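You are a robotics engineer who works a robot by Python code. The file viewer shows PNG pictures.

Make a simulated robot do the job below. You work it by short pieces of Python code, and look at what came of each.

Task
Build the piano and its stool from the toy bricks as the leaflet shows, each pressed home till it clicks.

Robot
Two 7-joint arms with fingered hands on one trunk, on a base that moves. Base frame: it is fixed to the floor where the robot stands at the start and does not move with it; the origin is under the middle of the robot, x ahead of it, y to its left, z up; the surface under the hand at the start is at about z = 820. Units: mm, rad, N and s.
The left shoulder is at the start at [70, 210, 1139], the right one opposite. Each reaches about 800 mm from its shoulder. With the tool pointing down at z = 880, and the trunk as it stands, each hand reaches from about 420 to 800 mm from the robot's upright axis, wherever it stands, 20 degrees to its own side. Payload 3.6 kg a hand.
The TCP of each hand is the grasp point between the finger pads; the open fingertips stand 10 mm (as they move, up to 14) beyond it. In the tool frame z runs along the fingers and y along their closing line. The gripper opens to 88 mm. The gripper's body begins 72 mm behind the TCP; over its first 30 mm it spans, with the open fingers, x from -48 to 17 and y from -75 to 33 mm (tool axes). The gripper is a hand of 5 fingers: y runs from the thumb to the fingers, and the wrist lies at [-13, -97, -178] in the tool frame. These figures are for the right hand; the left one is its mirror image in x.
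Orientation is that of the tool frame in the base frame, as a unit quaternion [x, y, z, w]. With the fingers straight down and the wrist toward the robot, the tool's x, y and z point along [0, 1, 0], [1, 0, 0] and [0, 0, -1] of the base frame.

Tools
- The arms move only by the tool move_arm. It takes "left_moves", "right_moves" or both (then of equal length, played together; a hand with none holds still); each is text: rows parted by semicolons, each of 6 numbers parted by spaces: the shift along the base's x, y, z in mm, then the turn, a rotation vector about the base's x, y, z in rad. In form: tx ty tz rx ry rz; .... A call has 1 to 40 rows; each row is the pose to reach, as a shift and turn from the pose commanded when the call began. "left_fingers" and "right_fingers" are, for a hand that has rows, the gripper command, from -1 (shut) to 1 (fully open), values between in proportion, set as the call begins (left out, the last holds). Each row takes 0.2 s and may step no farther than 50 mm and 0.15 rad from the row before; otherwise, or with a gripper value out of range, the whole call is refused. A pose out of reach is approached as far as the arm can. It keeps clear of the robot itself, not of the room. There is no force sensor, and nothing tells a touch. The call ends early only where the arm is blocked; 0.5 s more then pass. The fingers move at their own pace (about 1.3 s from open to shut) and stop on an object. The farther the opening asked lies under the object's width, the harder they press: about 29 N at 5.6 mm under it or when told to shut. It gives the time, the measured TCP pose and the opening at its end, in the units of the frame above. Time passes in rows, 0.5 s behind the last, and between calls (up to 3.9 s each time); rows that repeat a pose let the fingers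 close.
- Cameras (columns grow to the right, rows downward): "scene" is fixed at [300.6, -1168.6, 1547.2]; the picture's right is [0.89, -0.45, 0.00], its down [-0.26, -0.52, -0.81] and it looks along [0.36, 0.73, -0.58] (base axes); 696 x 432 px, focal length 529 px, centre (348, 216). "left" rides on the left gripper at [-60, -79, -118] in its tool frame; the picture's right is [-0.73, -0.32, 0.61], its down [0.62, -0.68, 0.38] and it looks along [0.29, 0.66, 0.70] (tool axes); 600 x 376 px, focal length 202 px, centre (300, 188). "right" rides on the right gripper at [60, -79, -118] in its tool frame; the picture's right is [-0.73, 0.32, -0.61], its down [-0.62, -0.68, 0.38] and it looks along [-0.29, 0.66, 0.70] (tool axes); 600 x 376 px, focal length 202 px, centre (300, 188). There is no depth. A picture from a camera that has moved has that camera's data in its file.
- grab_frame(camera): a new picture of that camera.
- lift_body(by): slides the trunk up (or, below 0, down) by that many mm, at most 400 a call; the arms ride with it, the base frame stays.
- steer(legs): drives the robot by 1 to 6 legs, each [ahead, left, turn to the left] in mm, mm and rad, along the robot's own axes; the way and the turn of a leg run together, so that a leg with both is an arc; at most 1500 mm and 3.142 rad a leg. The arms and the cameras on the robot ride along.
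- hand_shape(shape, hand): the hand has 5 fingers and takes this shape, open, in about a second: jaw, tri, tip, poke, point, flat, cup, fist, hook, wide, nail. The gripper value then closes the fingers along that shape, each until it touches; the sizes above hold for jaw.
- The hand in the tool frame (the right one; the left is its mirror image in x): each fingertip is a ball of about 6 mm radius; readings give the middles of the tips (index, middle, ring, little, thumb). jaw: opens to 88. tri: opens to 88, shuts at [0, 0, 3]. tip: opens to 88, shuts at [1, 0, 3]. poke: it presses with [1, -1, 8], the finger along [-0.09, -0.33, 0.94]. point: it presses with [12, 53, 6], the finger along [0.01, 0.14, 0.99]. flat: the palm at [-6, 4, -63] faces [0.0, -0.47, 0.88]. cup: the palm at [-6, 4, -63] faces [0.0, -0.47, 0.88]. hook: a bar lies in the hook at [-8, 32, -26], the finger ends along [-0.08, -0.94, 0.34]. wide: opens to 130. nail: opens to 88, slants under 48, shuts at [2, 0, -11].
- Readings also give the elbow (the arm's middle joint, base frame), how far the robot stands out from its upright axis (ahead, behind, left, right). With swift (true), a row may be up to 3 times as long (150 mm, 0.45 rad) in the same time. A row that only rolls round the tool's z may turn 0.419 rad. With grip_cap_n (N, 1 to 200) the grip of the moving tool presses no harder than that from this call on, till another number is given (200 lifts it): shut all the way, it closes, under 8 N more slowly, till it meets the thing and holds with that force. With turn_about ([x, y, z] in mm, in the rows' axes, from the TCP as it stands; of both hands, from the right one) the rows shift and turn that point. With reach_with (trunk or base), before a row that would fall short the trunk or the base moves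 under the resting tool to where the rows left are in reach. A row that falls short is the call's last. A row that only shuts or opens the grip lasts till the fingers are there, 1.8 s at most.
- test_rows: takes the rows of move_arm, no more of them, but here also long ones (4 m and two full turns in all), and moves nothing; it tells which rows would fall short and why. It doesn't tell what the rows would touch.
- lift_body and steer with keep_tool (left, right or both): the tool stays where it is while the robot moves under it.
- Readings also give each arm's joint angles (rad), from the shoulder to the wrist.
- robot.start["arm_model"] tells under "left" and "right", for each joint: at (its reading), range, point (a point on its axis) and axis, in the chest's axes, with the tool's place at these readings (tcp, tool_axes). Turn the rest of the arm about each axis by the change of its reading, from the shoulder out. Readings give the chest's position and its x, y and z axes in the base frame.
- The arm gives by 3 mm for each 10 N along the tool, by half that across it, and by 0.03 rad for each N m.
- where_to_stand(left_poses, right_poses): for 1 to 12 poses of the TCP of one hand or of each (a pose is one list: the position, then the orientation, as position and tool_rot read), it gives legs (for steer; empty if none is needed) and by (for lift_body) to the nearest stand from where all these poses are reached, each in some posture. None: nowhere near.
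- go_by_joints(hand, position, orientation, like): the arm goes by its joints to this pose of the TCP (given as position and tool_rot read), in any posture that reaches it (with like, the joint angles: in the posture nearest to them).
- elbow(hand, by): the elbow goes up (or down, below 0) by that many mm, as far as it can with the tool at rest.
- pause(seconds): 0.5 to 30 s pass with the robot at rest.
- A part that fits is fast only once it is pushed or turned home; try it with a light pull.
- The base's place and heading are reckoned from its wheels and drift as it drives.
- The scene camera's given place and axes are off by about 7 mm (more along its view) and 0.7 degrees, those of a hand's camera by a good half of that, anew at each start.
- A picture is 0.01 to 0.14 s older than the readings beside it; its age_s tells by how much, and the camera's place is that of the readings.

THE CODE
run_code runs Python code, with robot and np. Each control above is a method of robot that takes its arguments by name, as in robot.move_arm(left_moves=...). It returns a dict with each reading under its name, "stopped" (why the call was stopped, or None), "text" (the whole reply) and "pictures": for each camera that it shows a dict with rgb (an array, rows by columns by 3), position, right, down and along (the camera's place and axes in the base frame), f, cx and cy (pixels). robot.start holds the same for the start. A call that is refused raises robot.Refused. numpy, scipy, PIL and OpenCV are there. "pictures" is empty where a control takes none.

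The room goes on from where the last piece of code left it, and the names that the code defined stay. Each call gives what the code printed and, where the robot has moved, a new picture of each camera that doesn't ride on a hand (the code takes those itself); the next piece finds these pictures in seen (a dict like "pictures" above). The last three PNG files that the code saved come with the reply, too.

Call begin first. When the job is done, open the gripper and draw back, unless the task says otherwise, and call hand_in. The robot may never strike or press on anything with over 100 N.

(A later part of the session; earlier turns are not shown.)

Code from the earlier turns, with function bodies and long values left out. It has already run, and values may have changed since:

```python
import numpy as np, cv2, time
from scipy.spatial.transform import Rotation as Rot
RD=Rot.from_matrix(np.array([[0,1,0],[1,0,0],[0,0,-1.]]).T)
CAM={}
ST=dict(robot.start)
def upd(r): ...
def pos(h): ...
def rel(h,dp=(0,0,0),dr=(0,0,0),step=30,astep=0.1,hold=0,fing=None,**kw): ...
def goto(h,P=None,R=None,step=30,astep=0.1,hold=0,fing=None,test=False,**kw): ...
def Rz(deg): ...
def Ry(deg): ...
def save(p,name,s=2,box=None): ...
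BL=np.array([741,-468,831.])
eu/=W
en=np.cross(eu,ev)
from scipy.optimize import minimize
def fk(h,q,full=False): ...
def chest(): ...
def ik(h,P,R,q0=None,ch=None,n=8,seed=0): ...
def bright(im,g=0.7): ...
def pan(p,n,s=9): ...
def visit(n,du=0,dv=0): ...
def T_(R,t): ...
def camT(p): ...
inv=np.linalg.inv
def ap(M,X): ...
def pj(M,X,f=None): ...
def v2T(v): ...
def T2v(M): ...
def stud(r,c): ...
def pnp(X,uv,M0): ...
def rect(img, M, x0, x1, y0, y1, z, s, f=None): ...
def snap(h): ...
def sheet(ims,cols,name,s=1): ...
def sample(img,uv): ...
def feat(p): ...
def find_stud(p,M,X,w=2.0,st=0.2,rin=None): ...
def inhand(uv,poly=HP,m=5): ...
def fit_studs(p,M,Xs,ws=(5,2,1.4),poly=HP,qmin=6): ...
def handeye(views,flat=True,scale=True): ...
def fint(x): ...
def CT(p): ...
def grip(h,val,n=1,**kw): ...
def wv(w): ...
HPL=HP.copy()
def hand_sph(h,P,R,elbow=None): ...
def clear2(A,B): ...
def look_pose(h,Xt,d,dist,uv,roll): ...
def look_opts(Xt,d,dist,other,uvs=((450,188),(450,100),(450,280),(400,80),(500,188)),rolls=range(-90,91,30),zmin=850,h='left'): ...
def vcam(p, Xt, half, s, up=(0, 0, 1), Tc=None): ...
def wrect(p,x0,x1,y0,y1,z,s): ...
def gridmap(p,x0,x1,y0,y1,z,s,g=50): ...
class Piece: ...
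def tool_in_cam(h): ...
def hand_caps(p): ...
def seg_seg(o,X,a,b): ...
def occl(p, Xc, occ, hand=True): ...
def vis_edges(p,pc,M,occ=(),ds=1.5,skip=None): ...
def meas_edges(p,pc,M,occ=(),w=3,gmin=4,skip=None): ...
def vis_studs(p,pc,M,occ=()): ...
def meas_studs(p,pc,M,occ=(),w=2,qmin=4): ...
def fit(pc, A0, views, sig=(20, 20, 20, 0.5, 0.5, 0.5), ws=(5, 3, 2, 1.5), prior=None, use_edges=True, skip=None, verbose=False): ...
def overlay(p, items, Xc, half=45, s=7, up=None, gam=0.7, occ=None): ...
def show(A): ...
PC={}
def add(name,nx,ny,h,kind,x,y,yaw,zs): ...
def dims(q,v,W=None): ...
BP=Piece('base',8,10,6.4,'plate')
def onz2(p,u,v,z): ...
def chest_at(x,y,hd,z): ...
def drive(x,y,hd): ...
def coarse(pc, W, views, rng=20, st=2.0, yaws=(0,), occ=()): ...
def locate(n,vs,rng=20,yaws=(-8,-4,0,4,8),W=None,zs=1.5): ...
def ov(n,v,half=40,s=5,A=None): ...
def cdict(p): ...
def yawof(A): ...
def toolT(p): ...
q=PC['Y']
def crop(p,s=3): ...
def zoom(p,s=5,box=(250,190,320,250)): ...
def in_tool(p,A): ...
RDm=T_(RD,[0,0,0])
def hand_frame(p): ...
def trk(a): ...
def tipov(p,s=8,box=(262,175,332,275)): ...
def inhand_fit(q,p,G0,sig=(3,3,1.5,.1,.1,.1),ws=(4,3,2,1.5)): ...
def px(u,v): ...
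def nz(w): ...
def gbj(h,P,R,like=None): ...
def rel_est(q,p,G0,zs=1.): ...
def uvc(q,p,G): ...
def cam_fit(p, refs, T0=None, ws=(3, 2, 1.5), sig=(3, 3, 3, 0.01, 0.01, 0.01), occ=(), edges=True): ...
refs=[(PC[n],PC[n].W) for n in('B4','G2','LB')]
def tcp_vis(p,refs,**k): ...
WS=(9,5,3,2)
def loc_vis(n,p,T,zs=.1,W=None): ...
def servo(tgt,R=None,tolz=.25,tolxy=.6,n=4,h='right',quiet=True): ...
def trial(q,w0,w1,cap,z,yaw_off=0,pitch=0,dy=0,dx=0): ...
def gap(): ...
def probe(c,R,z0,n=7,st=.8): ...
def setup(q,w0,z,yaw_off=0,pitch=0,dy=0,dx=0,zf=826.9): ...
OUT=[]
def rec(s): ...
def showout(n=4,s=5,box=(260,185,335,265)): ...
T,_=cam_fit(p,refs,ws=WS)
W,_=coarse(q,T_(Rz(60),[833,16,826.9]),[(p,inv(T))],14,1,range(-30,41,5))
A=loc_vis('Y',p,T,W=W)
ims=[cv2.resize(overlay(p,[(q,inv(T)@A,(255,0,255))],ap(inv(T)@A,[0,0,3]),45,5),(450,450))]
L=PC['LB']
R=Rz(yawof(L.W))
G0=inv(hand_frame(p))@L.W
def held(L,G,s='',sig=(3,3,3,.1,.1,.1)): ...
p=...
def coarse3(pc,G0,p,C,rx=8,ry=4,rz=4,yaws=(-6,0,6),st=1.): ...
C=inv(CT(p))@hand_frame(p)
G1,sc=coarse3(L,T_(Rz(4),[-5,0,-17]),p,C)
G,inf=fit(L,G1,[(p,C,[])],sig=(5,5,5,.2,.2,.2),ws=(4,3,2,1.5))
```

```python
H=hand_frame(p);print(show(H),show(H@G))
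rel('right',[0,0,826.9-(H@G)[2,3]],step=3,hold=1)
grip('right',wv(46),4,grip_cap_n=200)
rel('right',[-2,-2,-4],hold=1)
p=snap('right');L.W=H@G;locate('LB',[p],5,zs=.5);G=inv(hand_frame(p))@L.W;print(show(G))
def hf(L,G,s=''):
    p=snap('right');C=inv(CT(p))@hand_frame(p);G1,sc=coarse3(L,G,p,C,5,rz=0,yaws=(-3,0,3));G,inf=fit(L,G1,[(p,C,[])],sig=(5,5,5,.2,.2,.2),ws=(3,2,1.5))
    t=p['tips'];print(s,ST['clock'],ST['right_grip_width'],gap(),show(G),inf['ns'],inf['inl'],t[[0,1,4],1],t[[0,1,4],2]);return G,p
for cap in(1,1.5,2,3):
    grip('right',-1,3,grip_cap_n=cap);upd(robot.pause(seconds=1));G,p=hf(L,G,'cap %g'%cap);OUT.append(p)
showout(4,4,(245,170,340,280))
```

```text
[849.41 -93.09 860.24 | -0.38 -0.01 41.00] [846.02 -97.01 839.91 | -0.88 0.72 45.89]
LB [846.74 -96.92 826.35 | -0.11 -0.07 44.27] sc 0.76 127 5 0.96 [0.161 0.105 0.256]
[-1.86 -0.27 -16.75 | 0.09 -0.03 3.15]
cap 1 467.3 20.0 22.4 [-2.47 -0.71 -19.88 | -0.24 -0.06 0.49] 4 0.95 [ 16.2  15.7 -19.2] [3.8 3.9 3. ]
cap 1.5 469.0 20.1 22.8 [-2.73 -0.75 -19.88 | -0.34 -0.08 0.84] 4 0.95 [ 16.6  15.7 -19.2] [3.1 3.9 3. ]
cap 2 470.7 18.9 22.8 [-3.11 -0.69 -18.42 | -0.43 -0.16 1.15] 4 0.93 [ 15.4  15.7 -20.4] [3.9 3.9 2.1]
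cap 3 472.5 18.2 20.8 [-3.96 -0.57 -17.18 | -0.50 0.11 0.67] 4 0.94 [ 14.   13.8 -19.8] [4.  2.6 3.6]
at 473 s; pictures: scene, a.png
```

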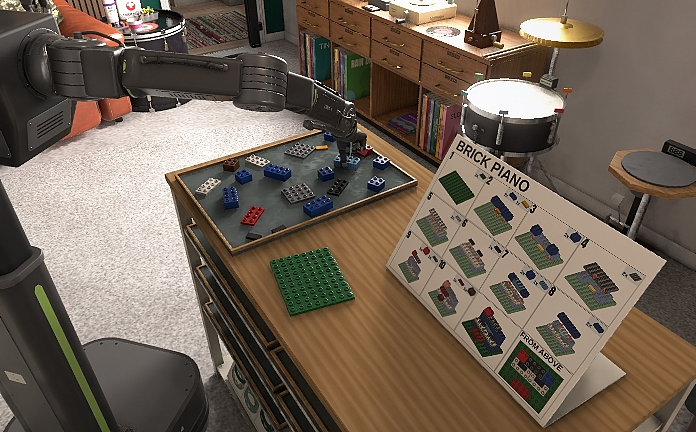

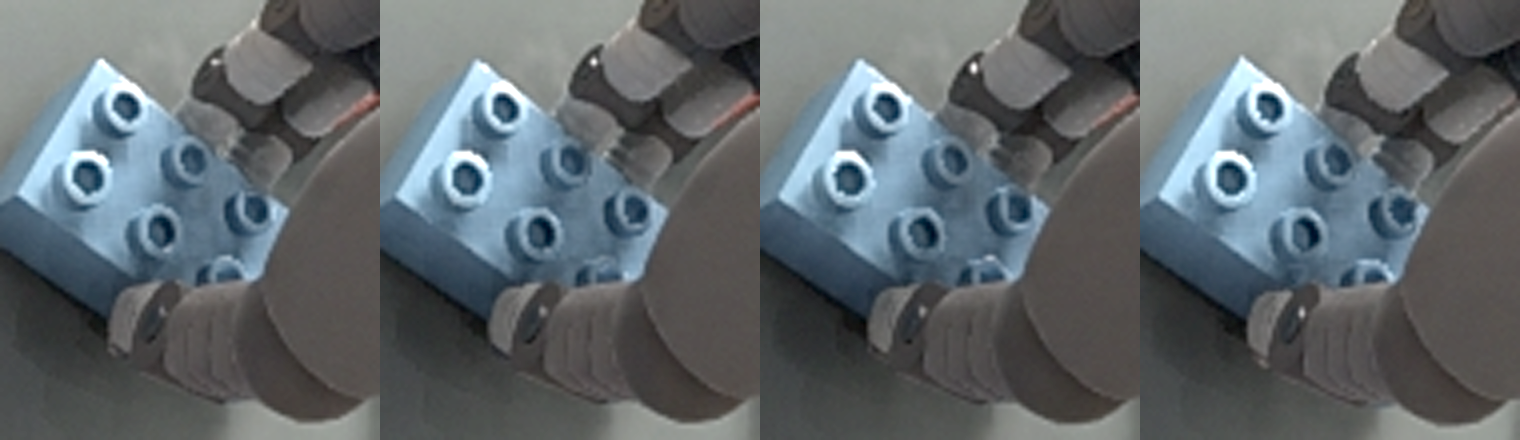

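```python
print(show(tcp_vis(p,[refs[0],refs[1]],ws=WS)[0]),show(hand_frame(p)))
grip('right',wv(42),4,grip_cap_n=200);G,p=hf(L,G,'open')
rel('right',Rz(41).apply([G[0,3],0,0]),hold=1);G[0,3]=0;G,p=hf(L,G,'centred');print(show(hand_frame(p)))
for w in(31,29.5):
    grip('right',wv(w),2);upd(robot.pause(seconds=1));G,p=hf(L,G,'w %g'%w);OUT.append(p);print(show(hand_frame(p)))
    rel('right',[0,0,4],step=4);G,p=hf(L,G,'lift');upd(robot.pause(seconds=3));G,p=hf(L,G,'wait');OUT.append(p)
    rel('right',[0,0,-4],step=2);grip('right',wv(37),2);G,p=hf(L,G,'open')
showout(4,4,(245,170,340,280))
```

```text
[849.35 -97.83 845.54 | -0.35 0.81 40.60] [847.93 -94.77 843.80 | -0.19 -0.12 41.04]
open 474.1 41.2 42.1 [-2.40 -0.40 -16.44 | -0.44 -0.38 1.09] 5 0.96 [ 27.2  27.  -27.9] [2.8 2.9 2.5]
centred 474.7 41.2 42.1 [-0.14 -0.72 -16.42 | -0.29 -0.24 1.00] 5 0.99 [ 27.2  27.  -27.9] [2.8 2.9 2.5]
[846.76 -96.65 842.50 | -0.29 -0.05 41.02]
w 31 477.2 30.7 29.4 [-0.66 -0.18 -16.58 | -0.48 -0.23 -0.24] 4 0.95 [ 20.9  21.2 -21.5] [2.9 2.9 2.2]
[846.72 -96.94 842.86 | -0.29 -0.03 40.99]
lift 478.0 30.8 29.7 [-1.04 0.06 -20.72 | -0.37 -0.42 0.66] 5 0.98 [ 20.9  21.2 -21.8] [2.9 2.9 2.7]
wait 481.0 30.6 29.7 [-1.09 -0.27 -21.07 | -0.28 -0.31 0.98] 5 0.97 [ 20.9  21.2 -21.8] [2.9 2.9 2.7]
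open 482.8 35.7 35.8 [-0.51 -0.39 -16.54 | -0.22 -0.30 0.89] 5 0.95 [ 24.2  23.6 -24.6] [2.9 2.9 2.9]
w 29.5 485.3 28.3 29.5 [-0.44 -0.08 -16.55 | -0.34 -0.23 -0.16] 4 0.97 [ 20.9  21.7 -21.6] [3.  3.  2.7]
[846.64 -96.71 843.20 | -0.23 -0.09 41.03]
lift 486.1 28.4 28.5 [-0.91 -0.15 -20.47 | -0.60 -0.18 0.31] 5 0.97 [ 19.9  21.7 -21.6] [2.8 3.  2.7]
wait 489.1 28.4 28.5 [-0.84 -0.62 -20.84 | -0.69 -0.36 0.45] 5 0.97 [ 19.9  21.7 -21.6] [2.8 3.  2.7]
open 491.0 35.6 35.7 [-0.37 -0.60 -15.89 | -0.34 -0.33 0.65] 5 0.98 [ 24.1  24.6 -24.6] [4.1 3.7 3. ]
at 491 s; pictures: scene, a.png
```

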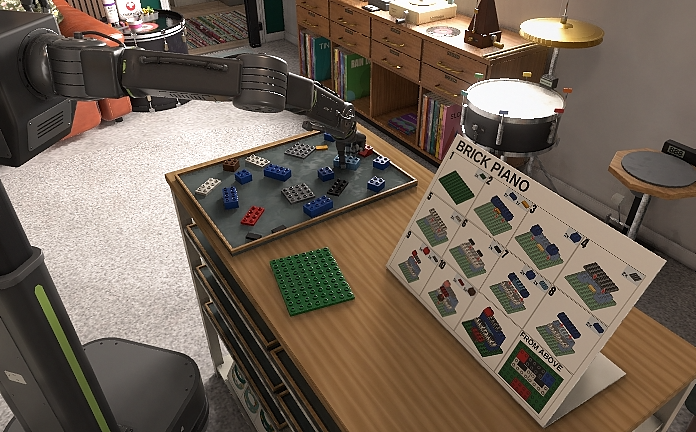

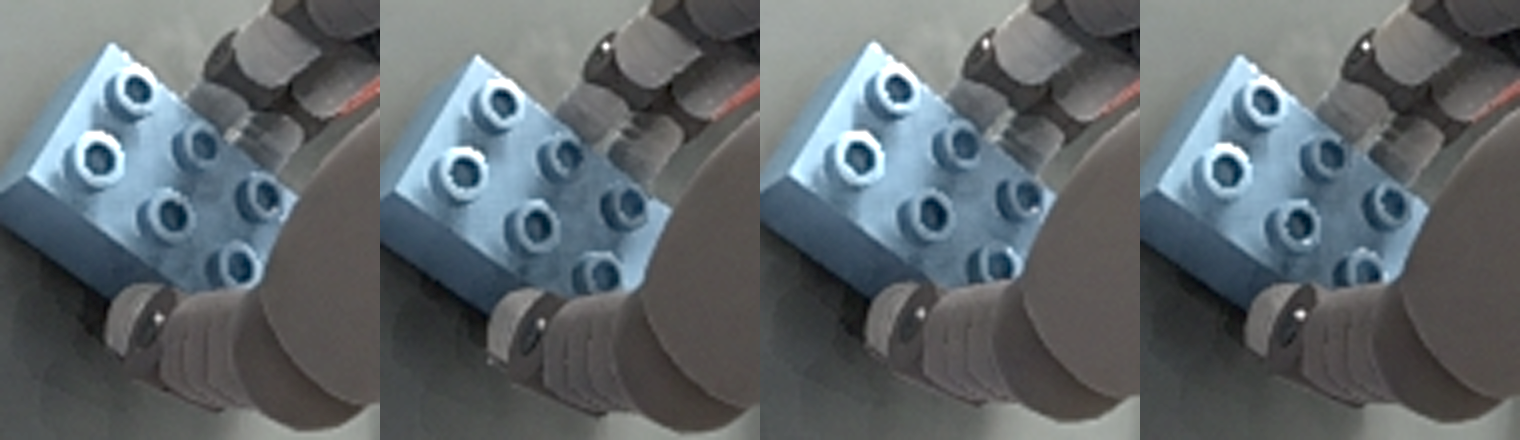

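```python
for w in(27,25,23):
    grip('right',wv(w),2);upd(robot.pause(seconds=1));G,p=hf(L,G,'w %g'%w)
    rel('right',[0,0,6],step=6);G,p=hf(L,G,'lift');upd(robot.pause(seconds=3));G,p=hf(L,G,'wait');OUT.append(p)
    rel('right',[0,0,-6],step=2);grip('right',wv(37),2);G,p=hf(L,G,'open')
showout(3,4,(245,170,340,280))
```

```text
w 27 493.7 27.2 23.2 [0.15 -0.67 -17.35 | -0.28 -0.21 1.56] 4 0.97 [ 19.5  19.2 -16.7] [2.5 3.2 1.8]
lift 494.5 22.1 21.5 [-0.83 -0.51 -17.11 | 0.31 -0.30 1.56] 4 0.98 [ 16.3  17.2 -18.2] [2.9 2.7 3.3]
wait 497.5 21.3 22.1 [-1.07 -0.64 -17.22 | -0.25 -0.50 1.87] 4 0.96 [ 16.3  17.2 -18.8] [2.9 2.7 3.8]
open 499.9 36.6 36.2 [0.58 -0.54 -15.56 | -0.29 -0.36 0.15] 5 0.98 [ 24.5  24.5 -24.7] [3.  3.3 1.8]
w 25 502.6 25.5 26.2 [-1.11 -0.29 -16.87 | -0.33 -0.26 0.02] 4 0.94 [ 18.6  19.5 -20.6] [3.3 3.4 3.4]
lift 503.3 25.5 26.2 [-1.37 0.69 -22.76 | -0.62 -0.16 -0.05] 5 0.91 [ 18.6  19.5 -20.6] [3.3 3.4 3.4]
wait 506.3 25.5 26.2 [-1.76 0.51 -22.28 | -0.75 -0.24 -0.28] 5 0.92 [ 18.6  19.5 -20.6] [3.3 3.4 3.4]
open 508.4 35.1 36.1 [-1.40 -0.09 -16.43 | -0.29 -0.33 0.14] 5 0.98 [ 24.   23.5 -25.1] [3.1 2.7 2.8]
w 23 511.2 22.7 25.2 [-0.28 -0.48 -18.85 | -0.45 -0.01 1.19] 5 0.95 [ 19.5  19.2 -18.7] [3.4 3.7 2.9]
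lift 512.1 23.4 23.3 [-1.30 0.31 -22.47 | -0.24 0.12 2.19] 5 0.94 [ 17.5  17.4 -18.8] [1.8 3.4 3. ]
wait 515.1 24.3 21.7 [-3.34 -0.61 -25.65 | -0.27 -0.44 0.91] 5 0.95 [ 17.1  17.2 -17.6] [3.5 3.1 2. ]
open 518.0 36.7 37.1 [-7.21 -8.27 -27.92 | -7.83 2.10 -4.19] 0 0.83 [ 24.5  24.4 -25.6] [3.  3.3 2.6]
at 518 s; pictures: scene, a.png
```

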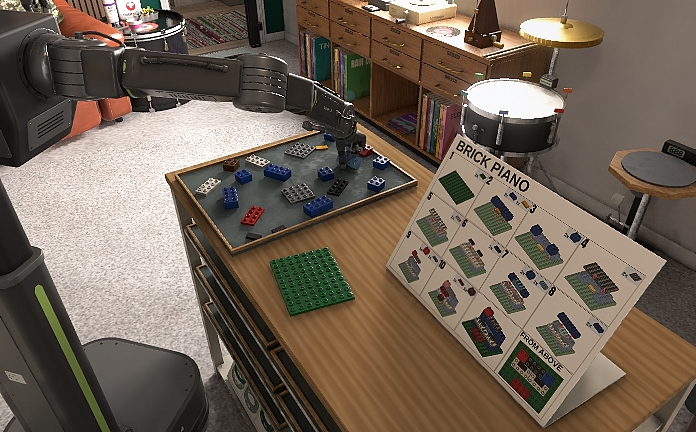

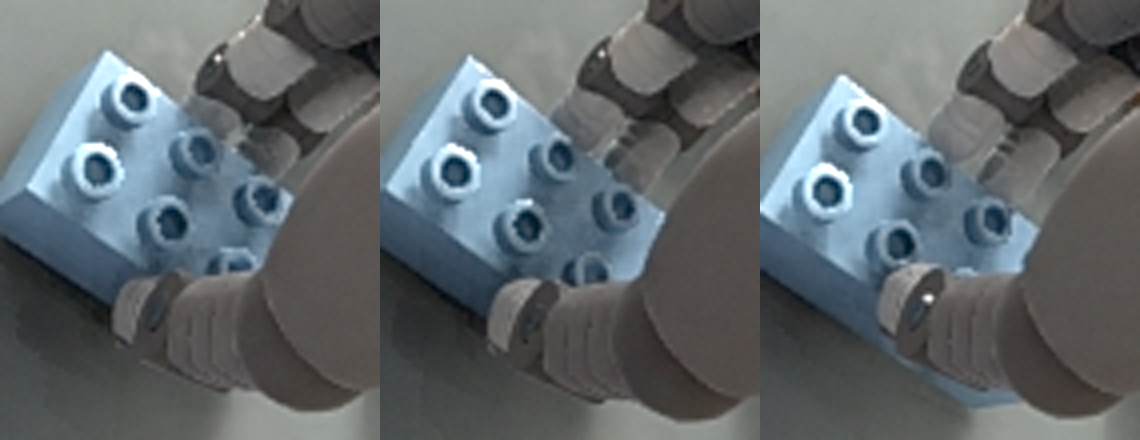

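```python
grip('right',wv(50),3)
G=T_(np.eye(3),[-2,0,-16.5]);G,p=hf(L,G,'start');f=Rz(41).apply([1,0,0])
z=G[2,3]
for zt,st in((-12.8,14),(-15,3),(-18,3),(-21,3),(-23,3)):
    rel('right',[0,0,z-zt],step=3);G[2,3]=zt;z=zt
    G,p=hf(L,G,'  pre')
    rel('right',-f*st,step=1.5,hold=1);G[0,3]=max(G[0,3],min(G[0,3]+st,12));G,p=hf(L,G,'push %g'%zt);print('      far face - ball centre',(ap(G,[L.a,0,10])[0]-p['tips'][:2,1].mean()).round(2));OUT.append(p)
showout(5,3,(245,150,345,280))
```

```text
start 519.2 49.3 49.0 [-6.42 -6.82 -16.47 | -3.63 -6.62 -4.40] 0 0.88 [ 31.4  30.1 -30.6] [2.5 2.5 3.9]
  pre 520.0 49.3 49.0 [-3.32 -6.86 -12.60 | -5.43 -15.08 -9.08] 2 0.82 [ 31.4  30.1 -30.6] [2.5 2.5 3.9]
push -12.8 523.4 49.4 49.0 [7.87 -9.65 -10.53 | -13.85 -7.15 -8.12] 1 0.88 [ 31.4  31.2 -30.6] [2.5 3.4 3.9]
      far face - ball centre -8.67
  pre 524.0 49.4 49.0 [8.43 -6.67 -15.50 | -0.35 -0.22 -0.94] 5 0.96 [ 31.4  31.2 -30.6] [2.5 3.4 3.9]
push -15 524.7 49.4 49.0 [8.58 -6.73 -14.82 | -0.19 -0.11 -0.86] 5 0.97 [ 31.4  31.2 -30.6] [2.5 3.4 3.9]
      far face - ball centre -6.84
  pre 525.4 49.4 49.0 [8.61 -6.89 -17.71 | -0.24 -0.04 -0.80] 5 0.95 [ 31.4  31.2 -30.6] [2.5 3.4 3.9]
push -18 526.1 49.4 49.0 [8.60 -6.15 -17.84 | 0.04 -0.04 -0.72] 5 0.97 [ 31.4  31.2 -30.6] [2.5 3.4 3.9]
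      far face - ball centre -6.8
  pre 526.7 49.4 49.0 [8.51 -6.69 -20.93 | -0.24 -0.04 -0.70] 5 0.97 [ 31.4  31.2 -30.6] [2.5 3.4 3.9]
push -21 527.4 49.4 49.0 [8.64 -6.65 -20.99 | -0.14 -0.08 -0.54] 5 0.97 [ 31.4  31.2 -30.6] [2.5 3.4 3.9]
      far face - ball centre -6.78
  pre 528.1 49.4 49.0 [8.47 -6.02 -22.06 | -0.41 -0.26 -0.75] 5 0.96 [ 31.4  31.2 -30.6] [2.5 3.4 3.9]
push -23 528.8 49.4 49.0 [8.44 -5.56 -22.32 | -0.35 -0.20 -0.87] 5 0.96 [ 31.4  31.2 -30.6] [2.5 3.4 3.9]
      far face - ball centre -7.0
at 529 s; pictures: scene, a.png
```

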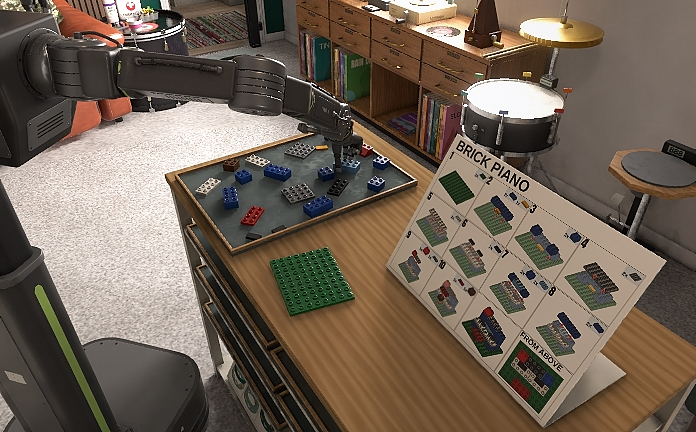

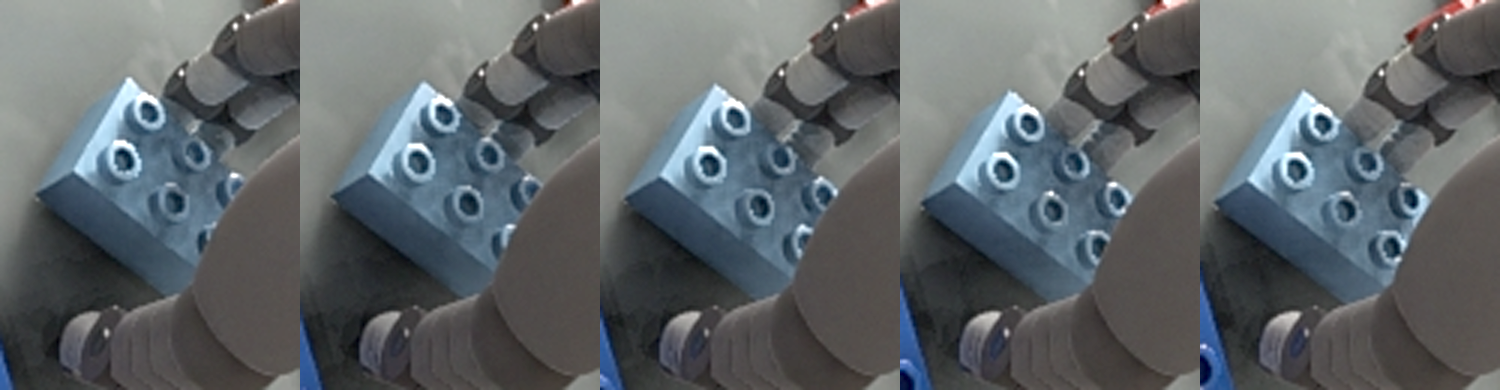

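```python
L.W=hand_frame(p)@G
rel('right',f*3+[0,0,35],step=8)
upd(robot.hand_shape(shape='nail',hand='right'));grip('right',wv(24),3)
refs=[(PC[n],PC[n].W) for n in('B4','G2')]
goto('right',np.r_[q.W[:2,3],862],Rz(yawof(q.W))*RD,hold=1)
p=snap('right');T,inf=cam_fit(p,refs,ws=WS);print(inf,show(inv(CT(p))@T));save(p,'b.png',1.5)
setup(q,22,827.2,dy=-2);rec('down')
grip('right',wv(8),1,grip_cap_n=2);upd(robot.pause(seconds=.5));rec('closed')
rel('right',[0,0,6],step=3);rec('lift');upd(robot.pause(seconds=1.5));rec('wait');showout()
```

```text
{'ns': 16, 'inl': 0.87} [3.14 -0.20 0.94 | -0.41 -0.94 -0.30]
piece [827.16 14.67 826.90 | -0.01 -0.01 71.64]
down 543.7 22.1 22.5 [  2.8  17.3 -10.1   1.6 -18.2 -10.7] [828.58 13.97 826.42 | 0.26 -0.08 71.82]
closed 545.5 9.0 8.7 [  3.5   9.2 -12.    2.1 -12.5 -12.3] [830.02 14.55 827.04 | 0.25 -0.12 72.25]
lift 546.4 7.3 7.2 [  3.4   9.7  -9.7   1.7 -10.5 -11.3] [829.96 14.83 832.57 | 0.20 -0.02 72.23]
wait 547.9 7.3 7.2 [  3.4   9.7  -9.7   1.7 -10.5 -11.3] [829.94 14.98 832.77 | 0.23 0.09 72.25]
at 548 s; pictures: scene, b.png, a.png
```

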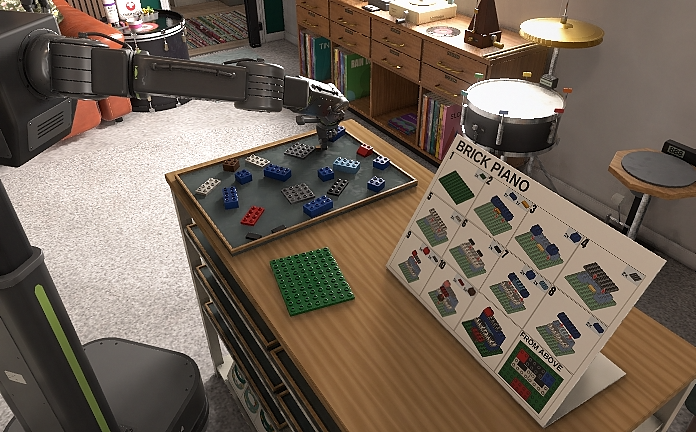

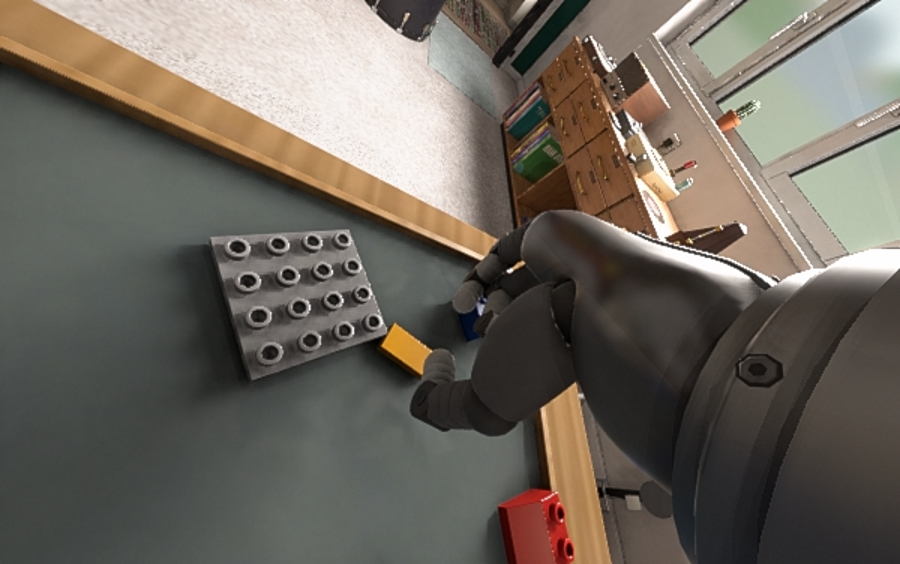

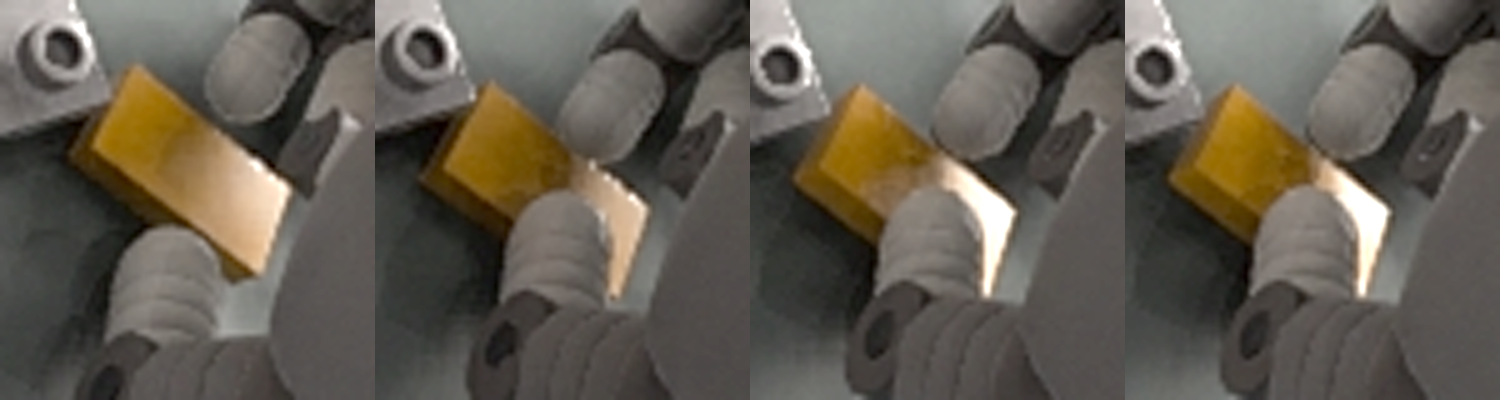

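```python
rel('right',[0,0,6],step=3)
G=T_(np.eye(3),[-3,2,0.5])
for i in range(3):
    p=snap('right');C=inv(CT(p))@hand_frame(p)
    if i==0:G,sc=coarse(q,G,[(p,C)],5,.5,(-6,-3,0,3,6))
    G,inf=fit(q,G,[(p,C,[])],sig=(3,3,3,.3,.3,.3),ws=(3,2,1.5));print(ST['clock'],gap(),show(G),inf);OUT.append(p)
    upd(robot.pause(seconds=5))
sheet([bright(zoom(OUT[0],7,(260,190,335,265))),bright(zoom(OUT[-1],7,(260,190,335,265))),cv2.resize(ov('Y',p,25,10,hand_frame(p)@G),(525,525))],3,'a.png');OUT.clear()
```

```text
548.8 7.2 [-3.01 1.98 -3.15 | -0.77 5.01 -2.26] {'ne': 55, 'ns': 0, 'inl': 0.95, 'sd': array([1.135, 0.394, 1.314, 1.355, 1.307, 1.116]), 'cost': np.float64(9.290127496399075)}
553.8 7.2 [-1.92 1.43 -4.75 | -0.62 4.62 -1.53] {'ne': 56, 'ns': 0, 'inl': 0.96, 'sd': array([1.124, 0.417, 1.327, 1.364, 1.301, 1.128]), 'cost': np.float64(7.1129773845219875)}
558.8 7.2 [-1.68 1.30 -5.16 | -0.83 4.57 -1.78] {'ne': 58, 'ns': 0, 'inl': 0.97, 'sd': array([1.095, 0.403, 1.305, 1.389, 1.247, 1.126]), 'cost': np.float64(7.349299194575099)}
at 564 s; pictures: scene, a.png
```

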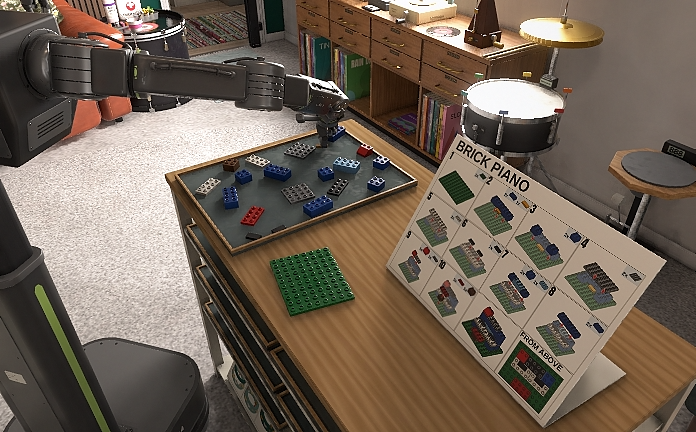

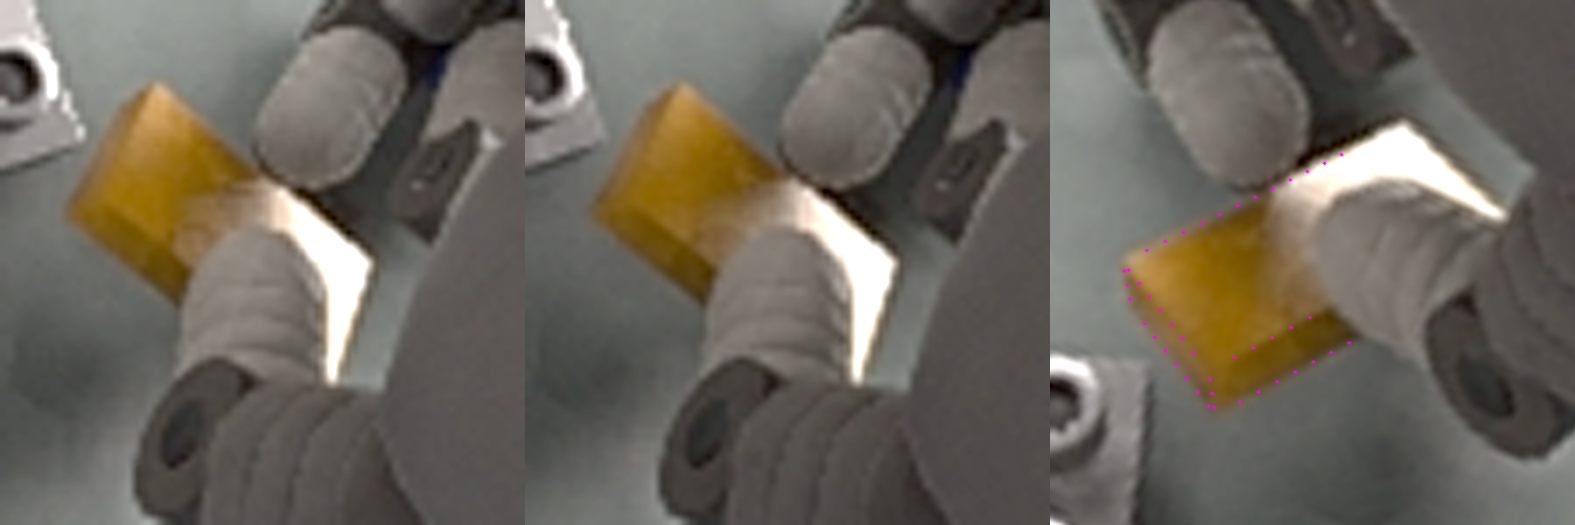

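```python
GY=G.copy()
rel('right',[0,0,45],step=8)
goto('right',[690,-350,885],Rz(35)*RD,step=20,astep=.06)
def drive_keep(x,y,hd):
    x0,y0,h0=ST['robot x, y, heading'];d=Rot.from_euler('z',-h0).apply([x-x0,y-y0,0]);dh=np.radians(hd)-h0
    upd(robot.steer(legs=[[float(d[0]),float(d[1]),0],[0,0,float(dh)]],keep_tool='right'));print('base',ST['robot x, y, heading'],pos('right'),ST['right_joint angles'])
print(pos('left'),ST['right_joint angles'])
drive_keep(90,-200,0)
upd(robot.lift_body(by=1285-ST['chest position'][2],keep_tool='right'))
print(pos('left'),pos('right'),ST['right_joint angles'])
p=snap('right');save(p,'a.png',2)
```

```text
off target [-3.  -0.6  2.9] clock: 570.1
left_position: [232.9, 499.7, 1139.6]
left_tool_rot: [0.361, 0.933, -0.002, 0.002]
left_grip_width: 13.7
left_shape: tri
left_fingertips: [[-8.6, 13.2, 4.0], [6.9, 13.2, 2.8], [20.3, -5.9, -46.4], [30.9, -7.4, -51.8], [0.0, -14.3, 3.2]]
left_joint angles: [2.321, 1.175, -2.075, 2.021, 1
[ 232.9  499.7 1139.6] [1.391, 2.229, -1.991, 1.723, 2.114, -0.421, -0.744]
base [92.0, -198.4, 0.278] [ 689.  -345.8  888.1] [-1.0, 2.491, 0.115, 1.773, 2.581, 0.141, -0.379]
[ 500.7  215.6 1179.8] [ 688.7 -345.8  887.6] [-1.14, 2.482, 0.171, 1.705, 2.559, 0.188, -0.384]
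at 580 s; pictures: scene, a.png
```

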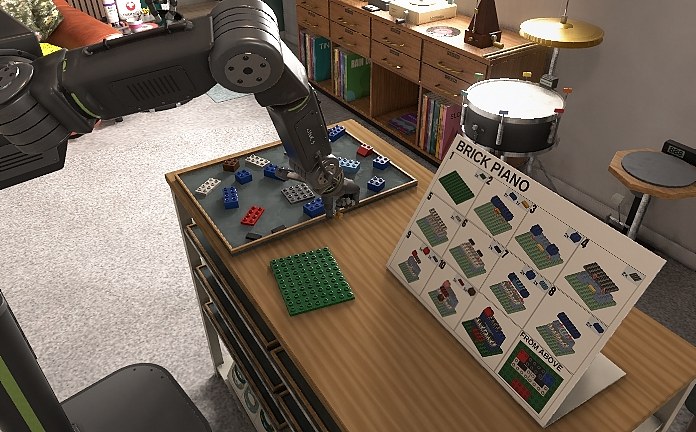

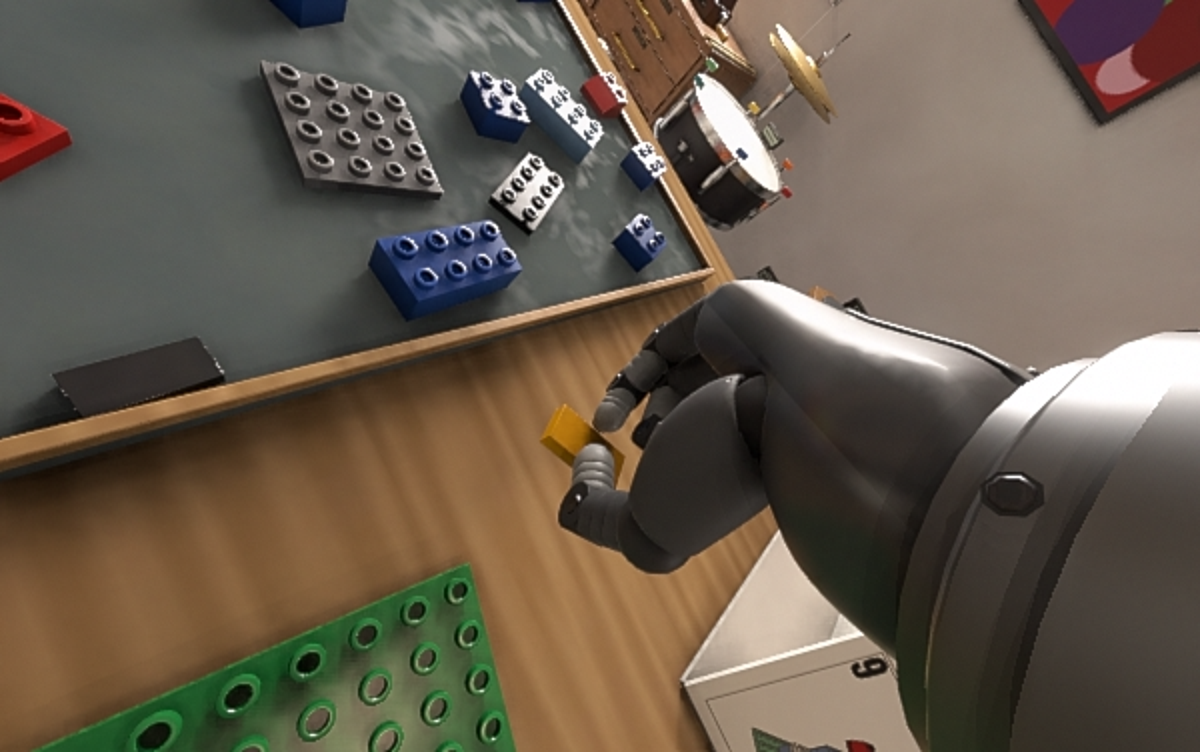

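```python
print(ST['right_elbow'])
for i in range(3):
    r=upd(robot.elbow(hand='right',by=-150));print(ST['right_elbow'],ST['right_joint angles'],pos('right'))
    if ST['right_elbow'][2]<1220:break
```

```text
[492.5, -496.3, 1318.1]
[492.5, -496.3, 1318.1] [-1.138, 2.482, 0.169, 1.707, 2.559, 0.19, -0.384] [ 688.7 -345.8  887.8]
[491.2, -493.9, 1317.9] [-1.138, 2.482, 0.169, 1.707, 2.559, 0.188, -0.384] [ 688.7 -345.8  887.8]
[491.2, -493.9, 1317.9] [-1.138, 2.482, 0.169, 1.707, 2.559, 0.188, -0.384] [ 688.7 -345.8  887.8]
at 581 s; pictures: scene
```

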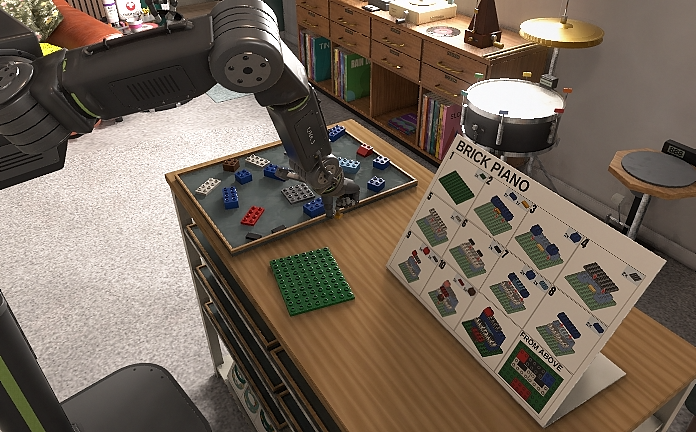

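```python
def jpath(h,q0,q1):
    c,Rc=chest()
    for t in np.linspace(0,1,7):
        P,Rt,pts,_=fk(h,np.array(q0)*(1-t)+np.array(q1)*t,True);print('%.2f'%t,(c+Rc@P).round(),'tilt %.0f'%np.degrees(np.arccos(-(Rc@Rt)[2,2])),(c+Rc@pts[3]).round())
P=np.array([660,-330,1000.]);R=Rz(35)*RD
o0=ik('right',P,R,ST['right_joint angles'],n=1)[0];o1=ik('right',P,R,[1.2,.9,-1.6,1.6,1.0,-.6,.6],n=1)[0];print(o0,o1)
jpath('right',o0[2],o1[2])
print(robot.where_to_stand(right_poses=[[590,-440,850]+list((Rz(-6)*RD).as_quat())])['text'])
print(goto('right',[590,-440,880],Rz(-6)*RD,test=True))
```

```text
(np.float64(0.2), np.float64(0.0), array([-0.729,  2.566,  0.015,  1.967,  2.799,  0.106, -0.488]), array([ 444.878, -488.   , 1415.861])) (np.float64(0.0), np.float64(0.52), array([ 1.227,  1.256, -1.381,  1.967,  1.138, -0.891,  0.481]), array([ 402.762, -620.627, 1207.283]))
code82:5: RuntimeWarning: invalid value encountered in arccos
  P,Rt,pts,_=fk(h,np.array(q0)*(1-t)+np.array(q1)*t,True);print('%.2f'%t,(c+Rc@P).round(),'tilt %.0f'%np.degrees(np.arccos(-(Rc@Rt)[2,2])),(c+Rc@pts[3]).round())
0.00 [ 660. -330. 1000.] tilt nan [ 445. -488. 1416.]
0.17 [ 663. -428. 1051.] tilt 3 [ 379. -565. 1426.]
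0.33 [ 638. -487. 1054.] tilt 6 [ 322. -626. 1393.]
0.50 [ 615. -494. 1026.] tilt 11 [ 295. -664. 1331.]
0.67 [ 612. -458.  993.] tilt 14 [ 304. -674. 1265.]
0.83 [ 628. -396.  980.] tilt 11 [ 345. -658. 1218.]
1.00 [ 660. -330. 1000.] tilt nan [ 403. -621. 1207.]
legs: []
by: 0.0
right hand would fall short: row 3, 4, 5 (row 3: joint 2, 5 at its end (1 is at the shoulder); short by 14.0 mm and 0.087 rad; another posture of the arm reaches the last pose; with reach_with the robot looks for a place from which the rows are in reach)
right fingertips at the last pose, as now bent (base frame): [[600.0, -438.0, 889.0], [586.0, -448.0, 919.0], [582.0, -460.0, 925.0], [580.0, -470.0, 931.0], [580.0, -437.0, 890.0]]
at 581 s; pictures: scene
```

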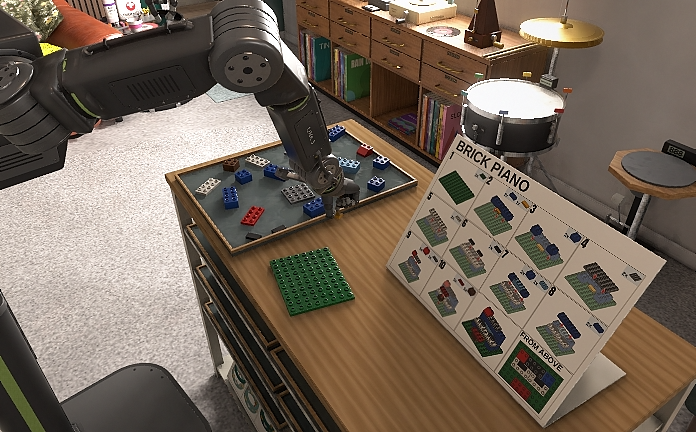

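```python
rel('right',[-10,0,60],step=15)
P=np.array([660,-330,950.]);gbj('right',P,Rz(35)*RD,o1[2]);print(ST['right_joint angles'],pos('right'))
goto('right',[600,-330,940],Rz(12)*RD,step=20)
drive(88,-270,0);print(pos('right'),ST['right_joint angles'],ST['chest position'])
goto('right',[590,-450,885],Rz(-6)*RD,step=20,hold=1)
p=snap('right');save(p,'a.png',2)
```

```text
[0.965, 1.215, -1.222, 1.93, 1.012, -0.84, 0.483] [ 661.2 -329.1  950.2]
base [86.5, -272.7, -0.01]
[ 537.2 -535.7  941. ] [0.824, 1.251, -1.197, 2.232, 0.579, -1.145, 1.203] [88.9, -267.0, 1243.2]
at 592 s; pictures: scene, a.png
```

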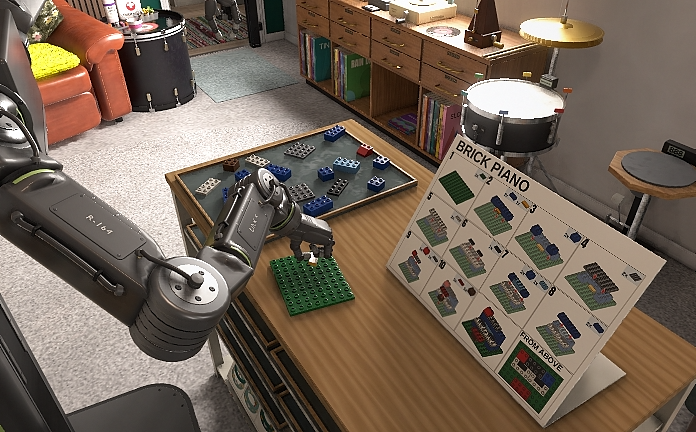

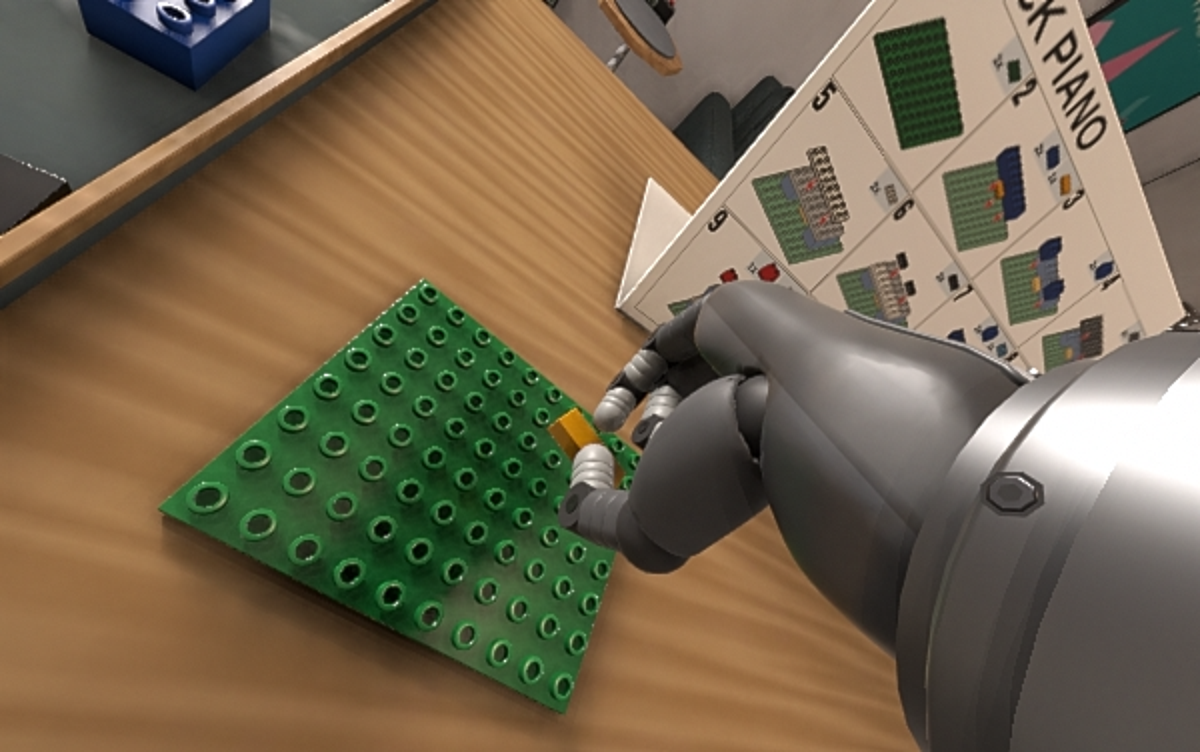

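```python
upd(robot.lift_body(by=45,keep_tool='right'));print(ST['chest position'],pos('right'),ST['right_joint angles'],pos('left'),ST['left_joint angles'])
p=snap('right')
def find_base(p,rng=30):
    W=BP.W.copy();W=T_(Rz(yawof(W)),W[:3,3]);C=inv(CT(p))
    A,sc=coarse(BP,W,[(p,C)],rng,1.5,(-2,-1,0,1,2))
    A,inf=fit(BP,A,[(p,C,[])],sig=(5,5,3,.01,.01,.05),ws=(6,3,2),use_edges=False);print('base',show(A),sc,inf['ns'],inf['inl']);return A
A=find_base(p);BP.W=T_(Rz(yawof(A)),A[:3,3])
refs=[(BP,BP.W)]
oth=hand_sph('right',np.r_[BP.W[:2,3],835],Rz(-6)*RD,np.array(ST['right_elbow']))
Xt=np.r_[BP.W[:2,3],845]
for az,el in((-96,20),(-110,20),(-125,20),(-110,30)):
    d=Rz(az).apply([np.cos(np.radians(el)),0,-np.sin(np.radians(el))])
    op=look_opts(Xt,d,170,oth,uvs=((450,188),(450,130),(430,250),(400,100)),rolls=(-60,-30,0,30,60,90),zmin=852)
    for o in op[:3]:print(az,el,o[:5],o[6],(o[5]*RD.inv()).as_rotvec())
save(bright(zoom(p,8,(260,190,335,265))),'a.png',1)
```

```text
[89.2, -268.1, 1287.8] [ 590.6 -452.2  884.8] [0.763, 0.813, -1.292, 1.857, 0.337, -1.173, 1.293] [ 593.2   15.3 1225. ] [2.335, 1.176, -2.086, 2.028, 1.422, -1.192, 0.883]
base [584.43 -436.22 818.62 | 0.00 0.08 -5.82] 0.8372395316093357 67 0.95
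-96 20 (17, np.float64(0.28), (400, 100), 90, array([ 685.385, -407.501,  888.636])) 856 [ 0.018 -0.894 -1.626]
at 593 s; pictures: scene, a.png
```

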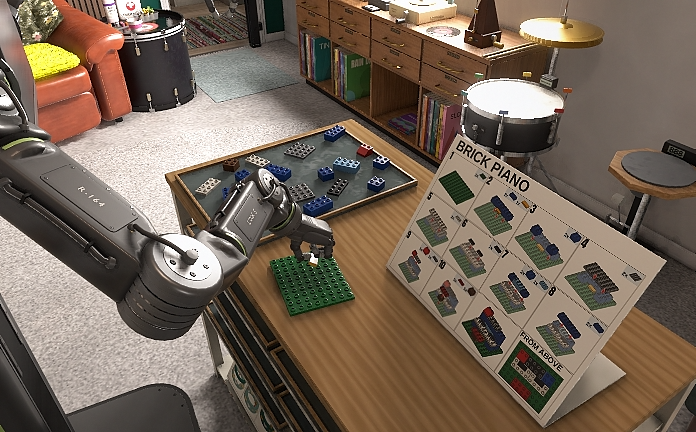

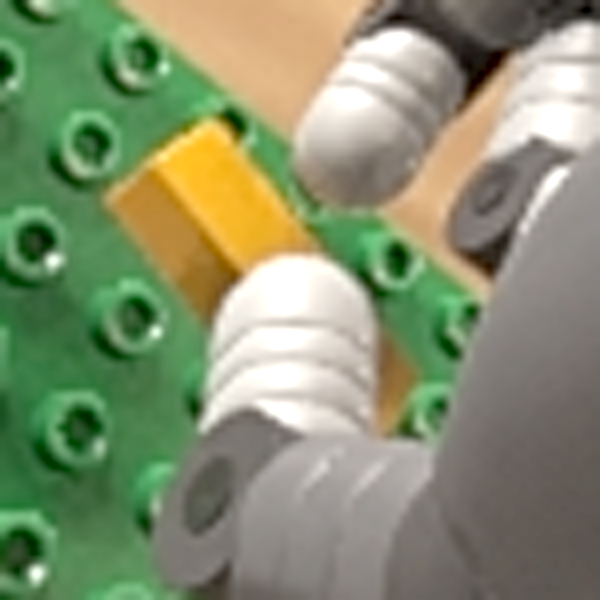

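```python
C=inv(CT(p))@hand_frame(p);res=[]
for ry in(25,40,55):
    G0=T_(Ry(ry),[-7,1,-4]);G0,sc=coarse(q,G0,[(p,C)],6,.7,(-10,-5,0,5,10))
    G,inf=fit(q,G0,[(p,C,[])],sig=(3,3,3,.3,.3,.3),ws=(3,2,1.5));print(sc,show(G),inf['ne'],inf['inl'],inf['sd']);res.append((inf['cost']/inf['ne'],G))
G=min(res,key=lambda a:a[0])[1];save(ov('Y',p,25,10,hand_frame(p)@G),'a.png',1)
Xt=np.r_[BP.W[:2,3],845]
RS=[hand_sph('right',np.r_[BP.W[:2,3]+[dx,dy],z],Rz(-6)*RD,np.array([330,-690,1130.])) for dx,dy,z in((0,0,825),(20,30,850),(20,30,900),(20,0,950))]
def lcost(x,Xt,RS,azd,eld,wa=1):
    P=x[:3];R=Rot.from_rotvec(x[3:]/100)*RD;Tc=T_(R,P)@T_(CAM['left'][1],CAM['left'][0])
    A=hand_sph('left',P,R,P+R.apply([13,-97,-178])+np.array([-200,180,100.]))
    pen=sum(max(0,25-clear2(A,B)) for B in RS)+np.maximum(0,856-(A[0][:,2]-A[1])).sum()
    near=(A[0]-BL)@eu>-A[1]-25;pen+=(np.maximum(0,25-((A[0]-BL)@en-A[1]))*near).sum()
    pts=Xt+np.array([[a,b,c] for a in(-45,45) for b in(-45,45) for c in(-15,35)]);Y=ap(inv(Tc),pts)
    if Y[:,2].min()<20:return 1e4-Y[:,2].min()
    uv=pj(np.eye(4),Y);pen+=.3*(np.maximum(0,5-uv).sum()+np.maximum(0,uv-[595,371]).sum())
    for u in uv:pen+=.3*max(0,cv2.pointPolygonTest(HPL,(float(u[0]),float(u[1])),True))
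    d=Xt-Tc[:3,3];D=np.linalg.norm(d);az=np.degrees(np.arctan2(d[1],d[0]));el=np.degrees(np.arcsin(-d[2]/D))
    z=ap(inv(Tc),Xt)[2]
    lcost.info=(round(D),round(z),round(az),round(el))
    return pen*3+z*.5+wa*(.02*(az-azd)**2+.05*(el-eld)**2)+.0005*(x[3:]@x[3:])
def lplan(Xt,RS,azd,eld,n=8):
    outs=[]
    for k in range(n):
        d=Rz(azd).apply([np.cos(np.radians(eld)),0,-np.sin(np.radians(eld))]);P,R=look_pose('left',Xt,d,200,(450,170),np.random.uniform(-60,110))
        o=minimize(lcost,np.r_[P,(R*RD.inv()).as_rotvec()*100],args=(Xt,RS,azd,eld),method='Powell',options=dict(maxfev=1500));lcost(o.x,Xt,RS,azd,eld)
        P=o.x[:3];R=Rot.from_rotvec(o.x[3:]/100)*RD;k_=ik('left',P,R,[1.1,.3,-1.5,1.3,.8,-.7,.5],n=1)[0];outs.append((o.fun,P,R,lcost.info,k_))
    outs.sort(key=lambda a:a[0]+1000*(a[4][0]>1))
    for o in outs[:4]:print(round(o[0]),o[1].round(),(o[2]*RD.inv()).as_rotvec(),o[3],o[4])
    return outs
LO=lplan(Xt,RS,-110,22)
```

```text
0.8154784607832505 [-3.14 -0.48 -5.24 | -8.86 24.23 -25.69] 37 1.0 [2.039 0.223 1.066 1.619 0.926 1.386]
0.6541853117810089 [-3.43 0.04 -5.02 | -5.67 24.60 -23.76] 50 0.96 [2.053 0.107 1.067 1.125 0.927 0.871]
0.652703808632729 [-13.60 -0.39 -4.09 | 10.20 52.75 8.58] 39 0.72 [2.364 0.964 0.461 1.57  0.955 1.549]
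111 [ 695. -312.  879.] [-0.652  0.034 -0.678] (254, 191, -102, 36) (np.float64(0.0), np.float64(0.42), array([ 0.892,  0.022, -0.825,  0.486,  1.746, -0.818, -0.744]), array([ 408.578,  -73.367, 1110.279]))
141 [ 609. -251.  908.] [-0.215  0.912  0.163] (268, 194, -118, 50) (np.float64(0.0), np.float64(0.14), array([ 1.318,  0.092, -1.881,  0.72 ,  1.957, -1.274,  0.766]), array([ 453.211,  -58.131, 1202.226]))
142 [ 555. -158.  909.] [-0.475  0.745  0.182] (356, 239, -91, 37) (np.float64(0.0), np.float64(0.44), array([ 1.194,  0.722, -1.665,  1.5  ,  1.658, -0.976,  0.999]), array([ 388.879,  122.555, 1193.17 ]))
145 [ 457. -306.  928.] [-0.774  1.304  1.213] (270, 195, -83, 39) (np.float64(0.0), np.float64(0.53), array([ 1.006,  0.607, -1.597,  1.721,  1.786, -0.888,  2.23 ]), array([ 384.449,   92.538, 1143.27 ]))
at 593 s; pictures: a.png
```

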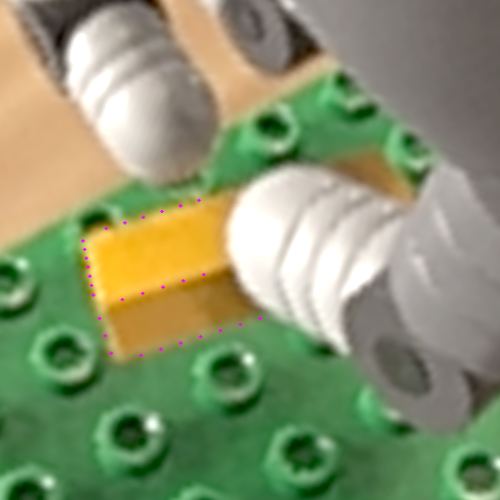

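```python
ZTAB=BP.W[2,3]
R=Rz(-6)
goto('right',[590,-560,860],R*RD,step=15);goto('right',[590,-560,835],R*RD,step=6,hold=1);rec('above')
grip('right',wv(24),2);rec('open')
servo([590,-560,ZTAB+0.4],R,.3,1.5,3);a=rec('down')
T,_=cam_fit(a,refs,ws=WS);H=T@tool_in_cam('right')@inv(RDm)
W,sc=coarse(q,T_(Rz(-20),[580,-559,ZTAB]),[(a,inv(T))],10,.7,range(-25,26,5));A,inf=fit(q,W,[(a,inv(T),[])],sig=(3,3,1,.1,.1,.3),ws=(3,2,1.5));q.W=A;print(sc,show(A),show(inv(H)@A))
showout(3,6)
```

```text
above 596.7 7.3 7.2 [  3.4   9.7  -9.7   1.7 -10.5 -11.3] [589.36 -557.63 835.15 | -0.02 -0.24 -5.90]
open 597.7 22.9 23.8 [  1.9  18.  -10.2   1.7 -18.8 -10.8] [589.20 -557.78 834.91 | -0.03 -0.28 -5.89]
down 599.9 22.9 23.8 [  1.9  18.  -10.2   1.7 -18.8 -10.8] [590.44 -559.54 818.86 | -0.02 -0.03 -6.23]
0.5634417774760113 [570.61 -569.69 818.21 | 5.41 0.09 -40.52] [-18.61 -12.24 -0.64 | 5.41 0.13 -34.29]
at 600 s; pictures: scene, a.png
```

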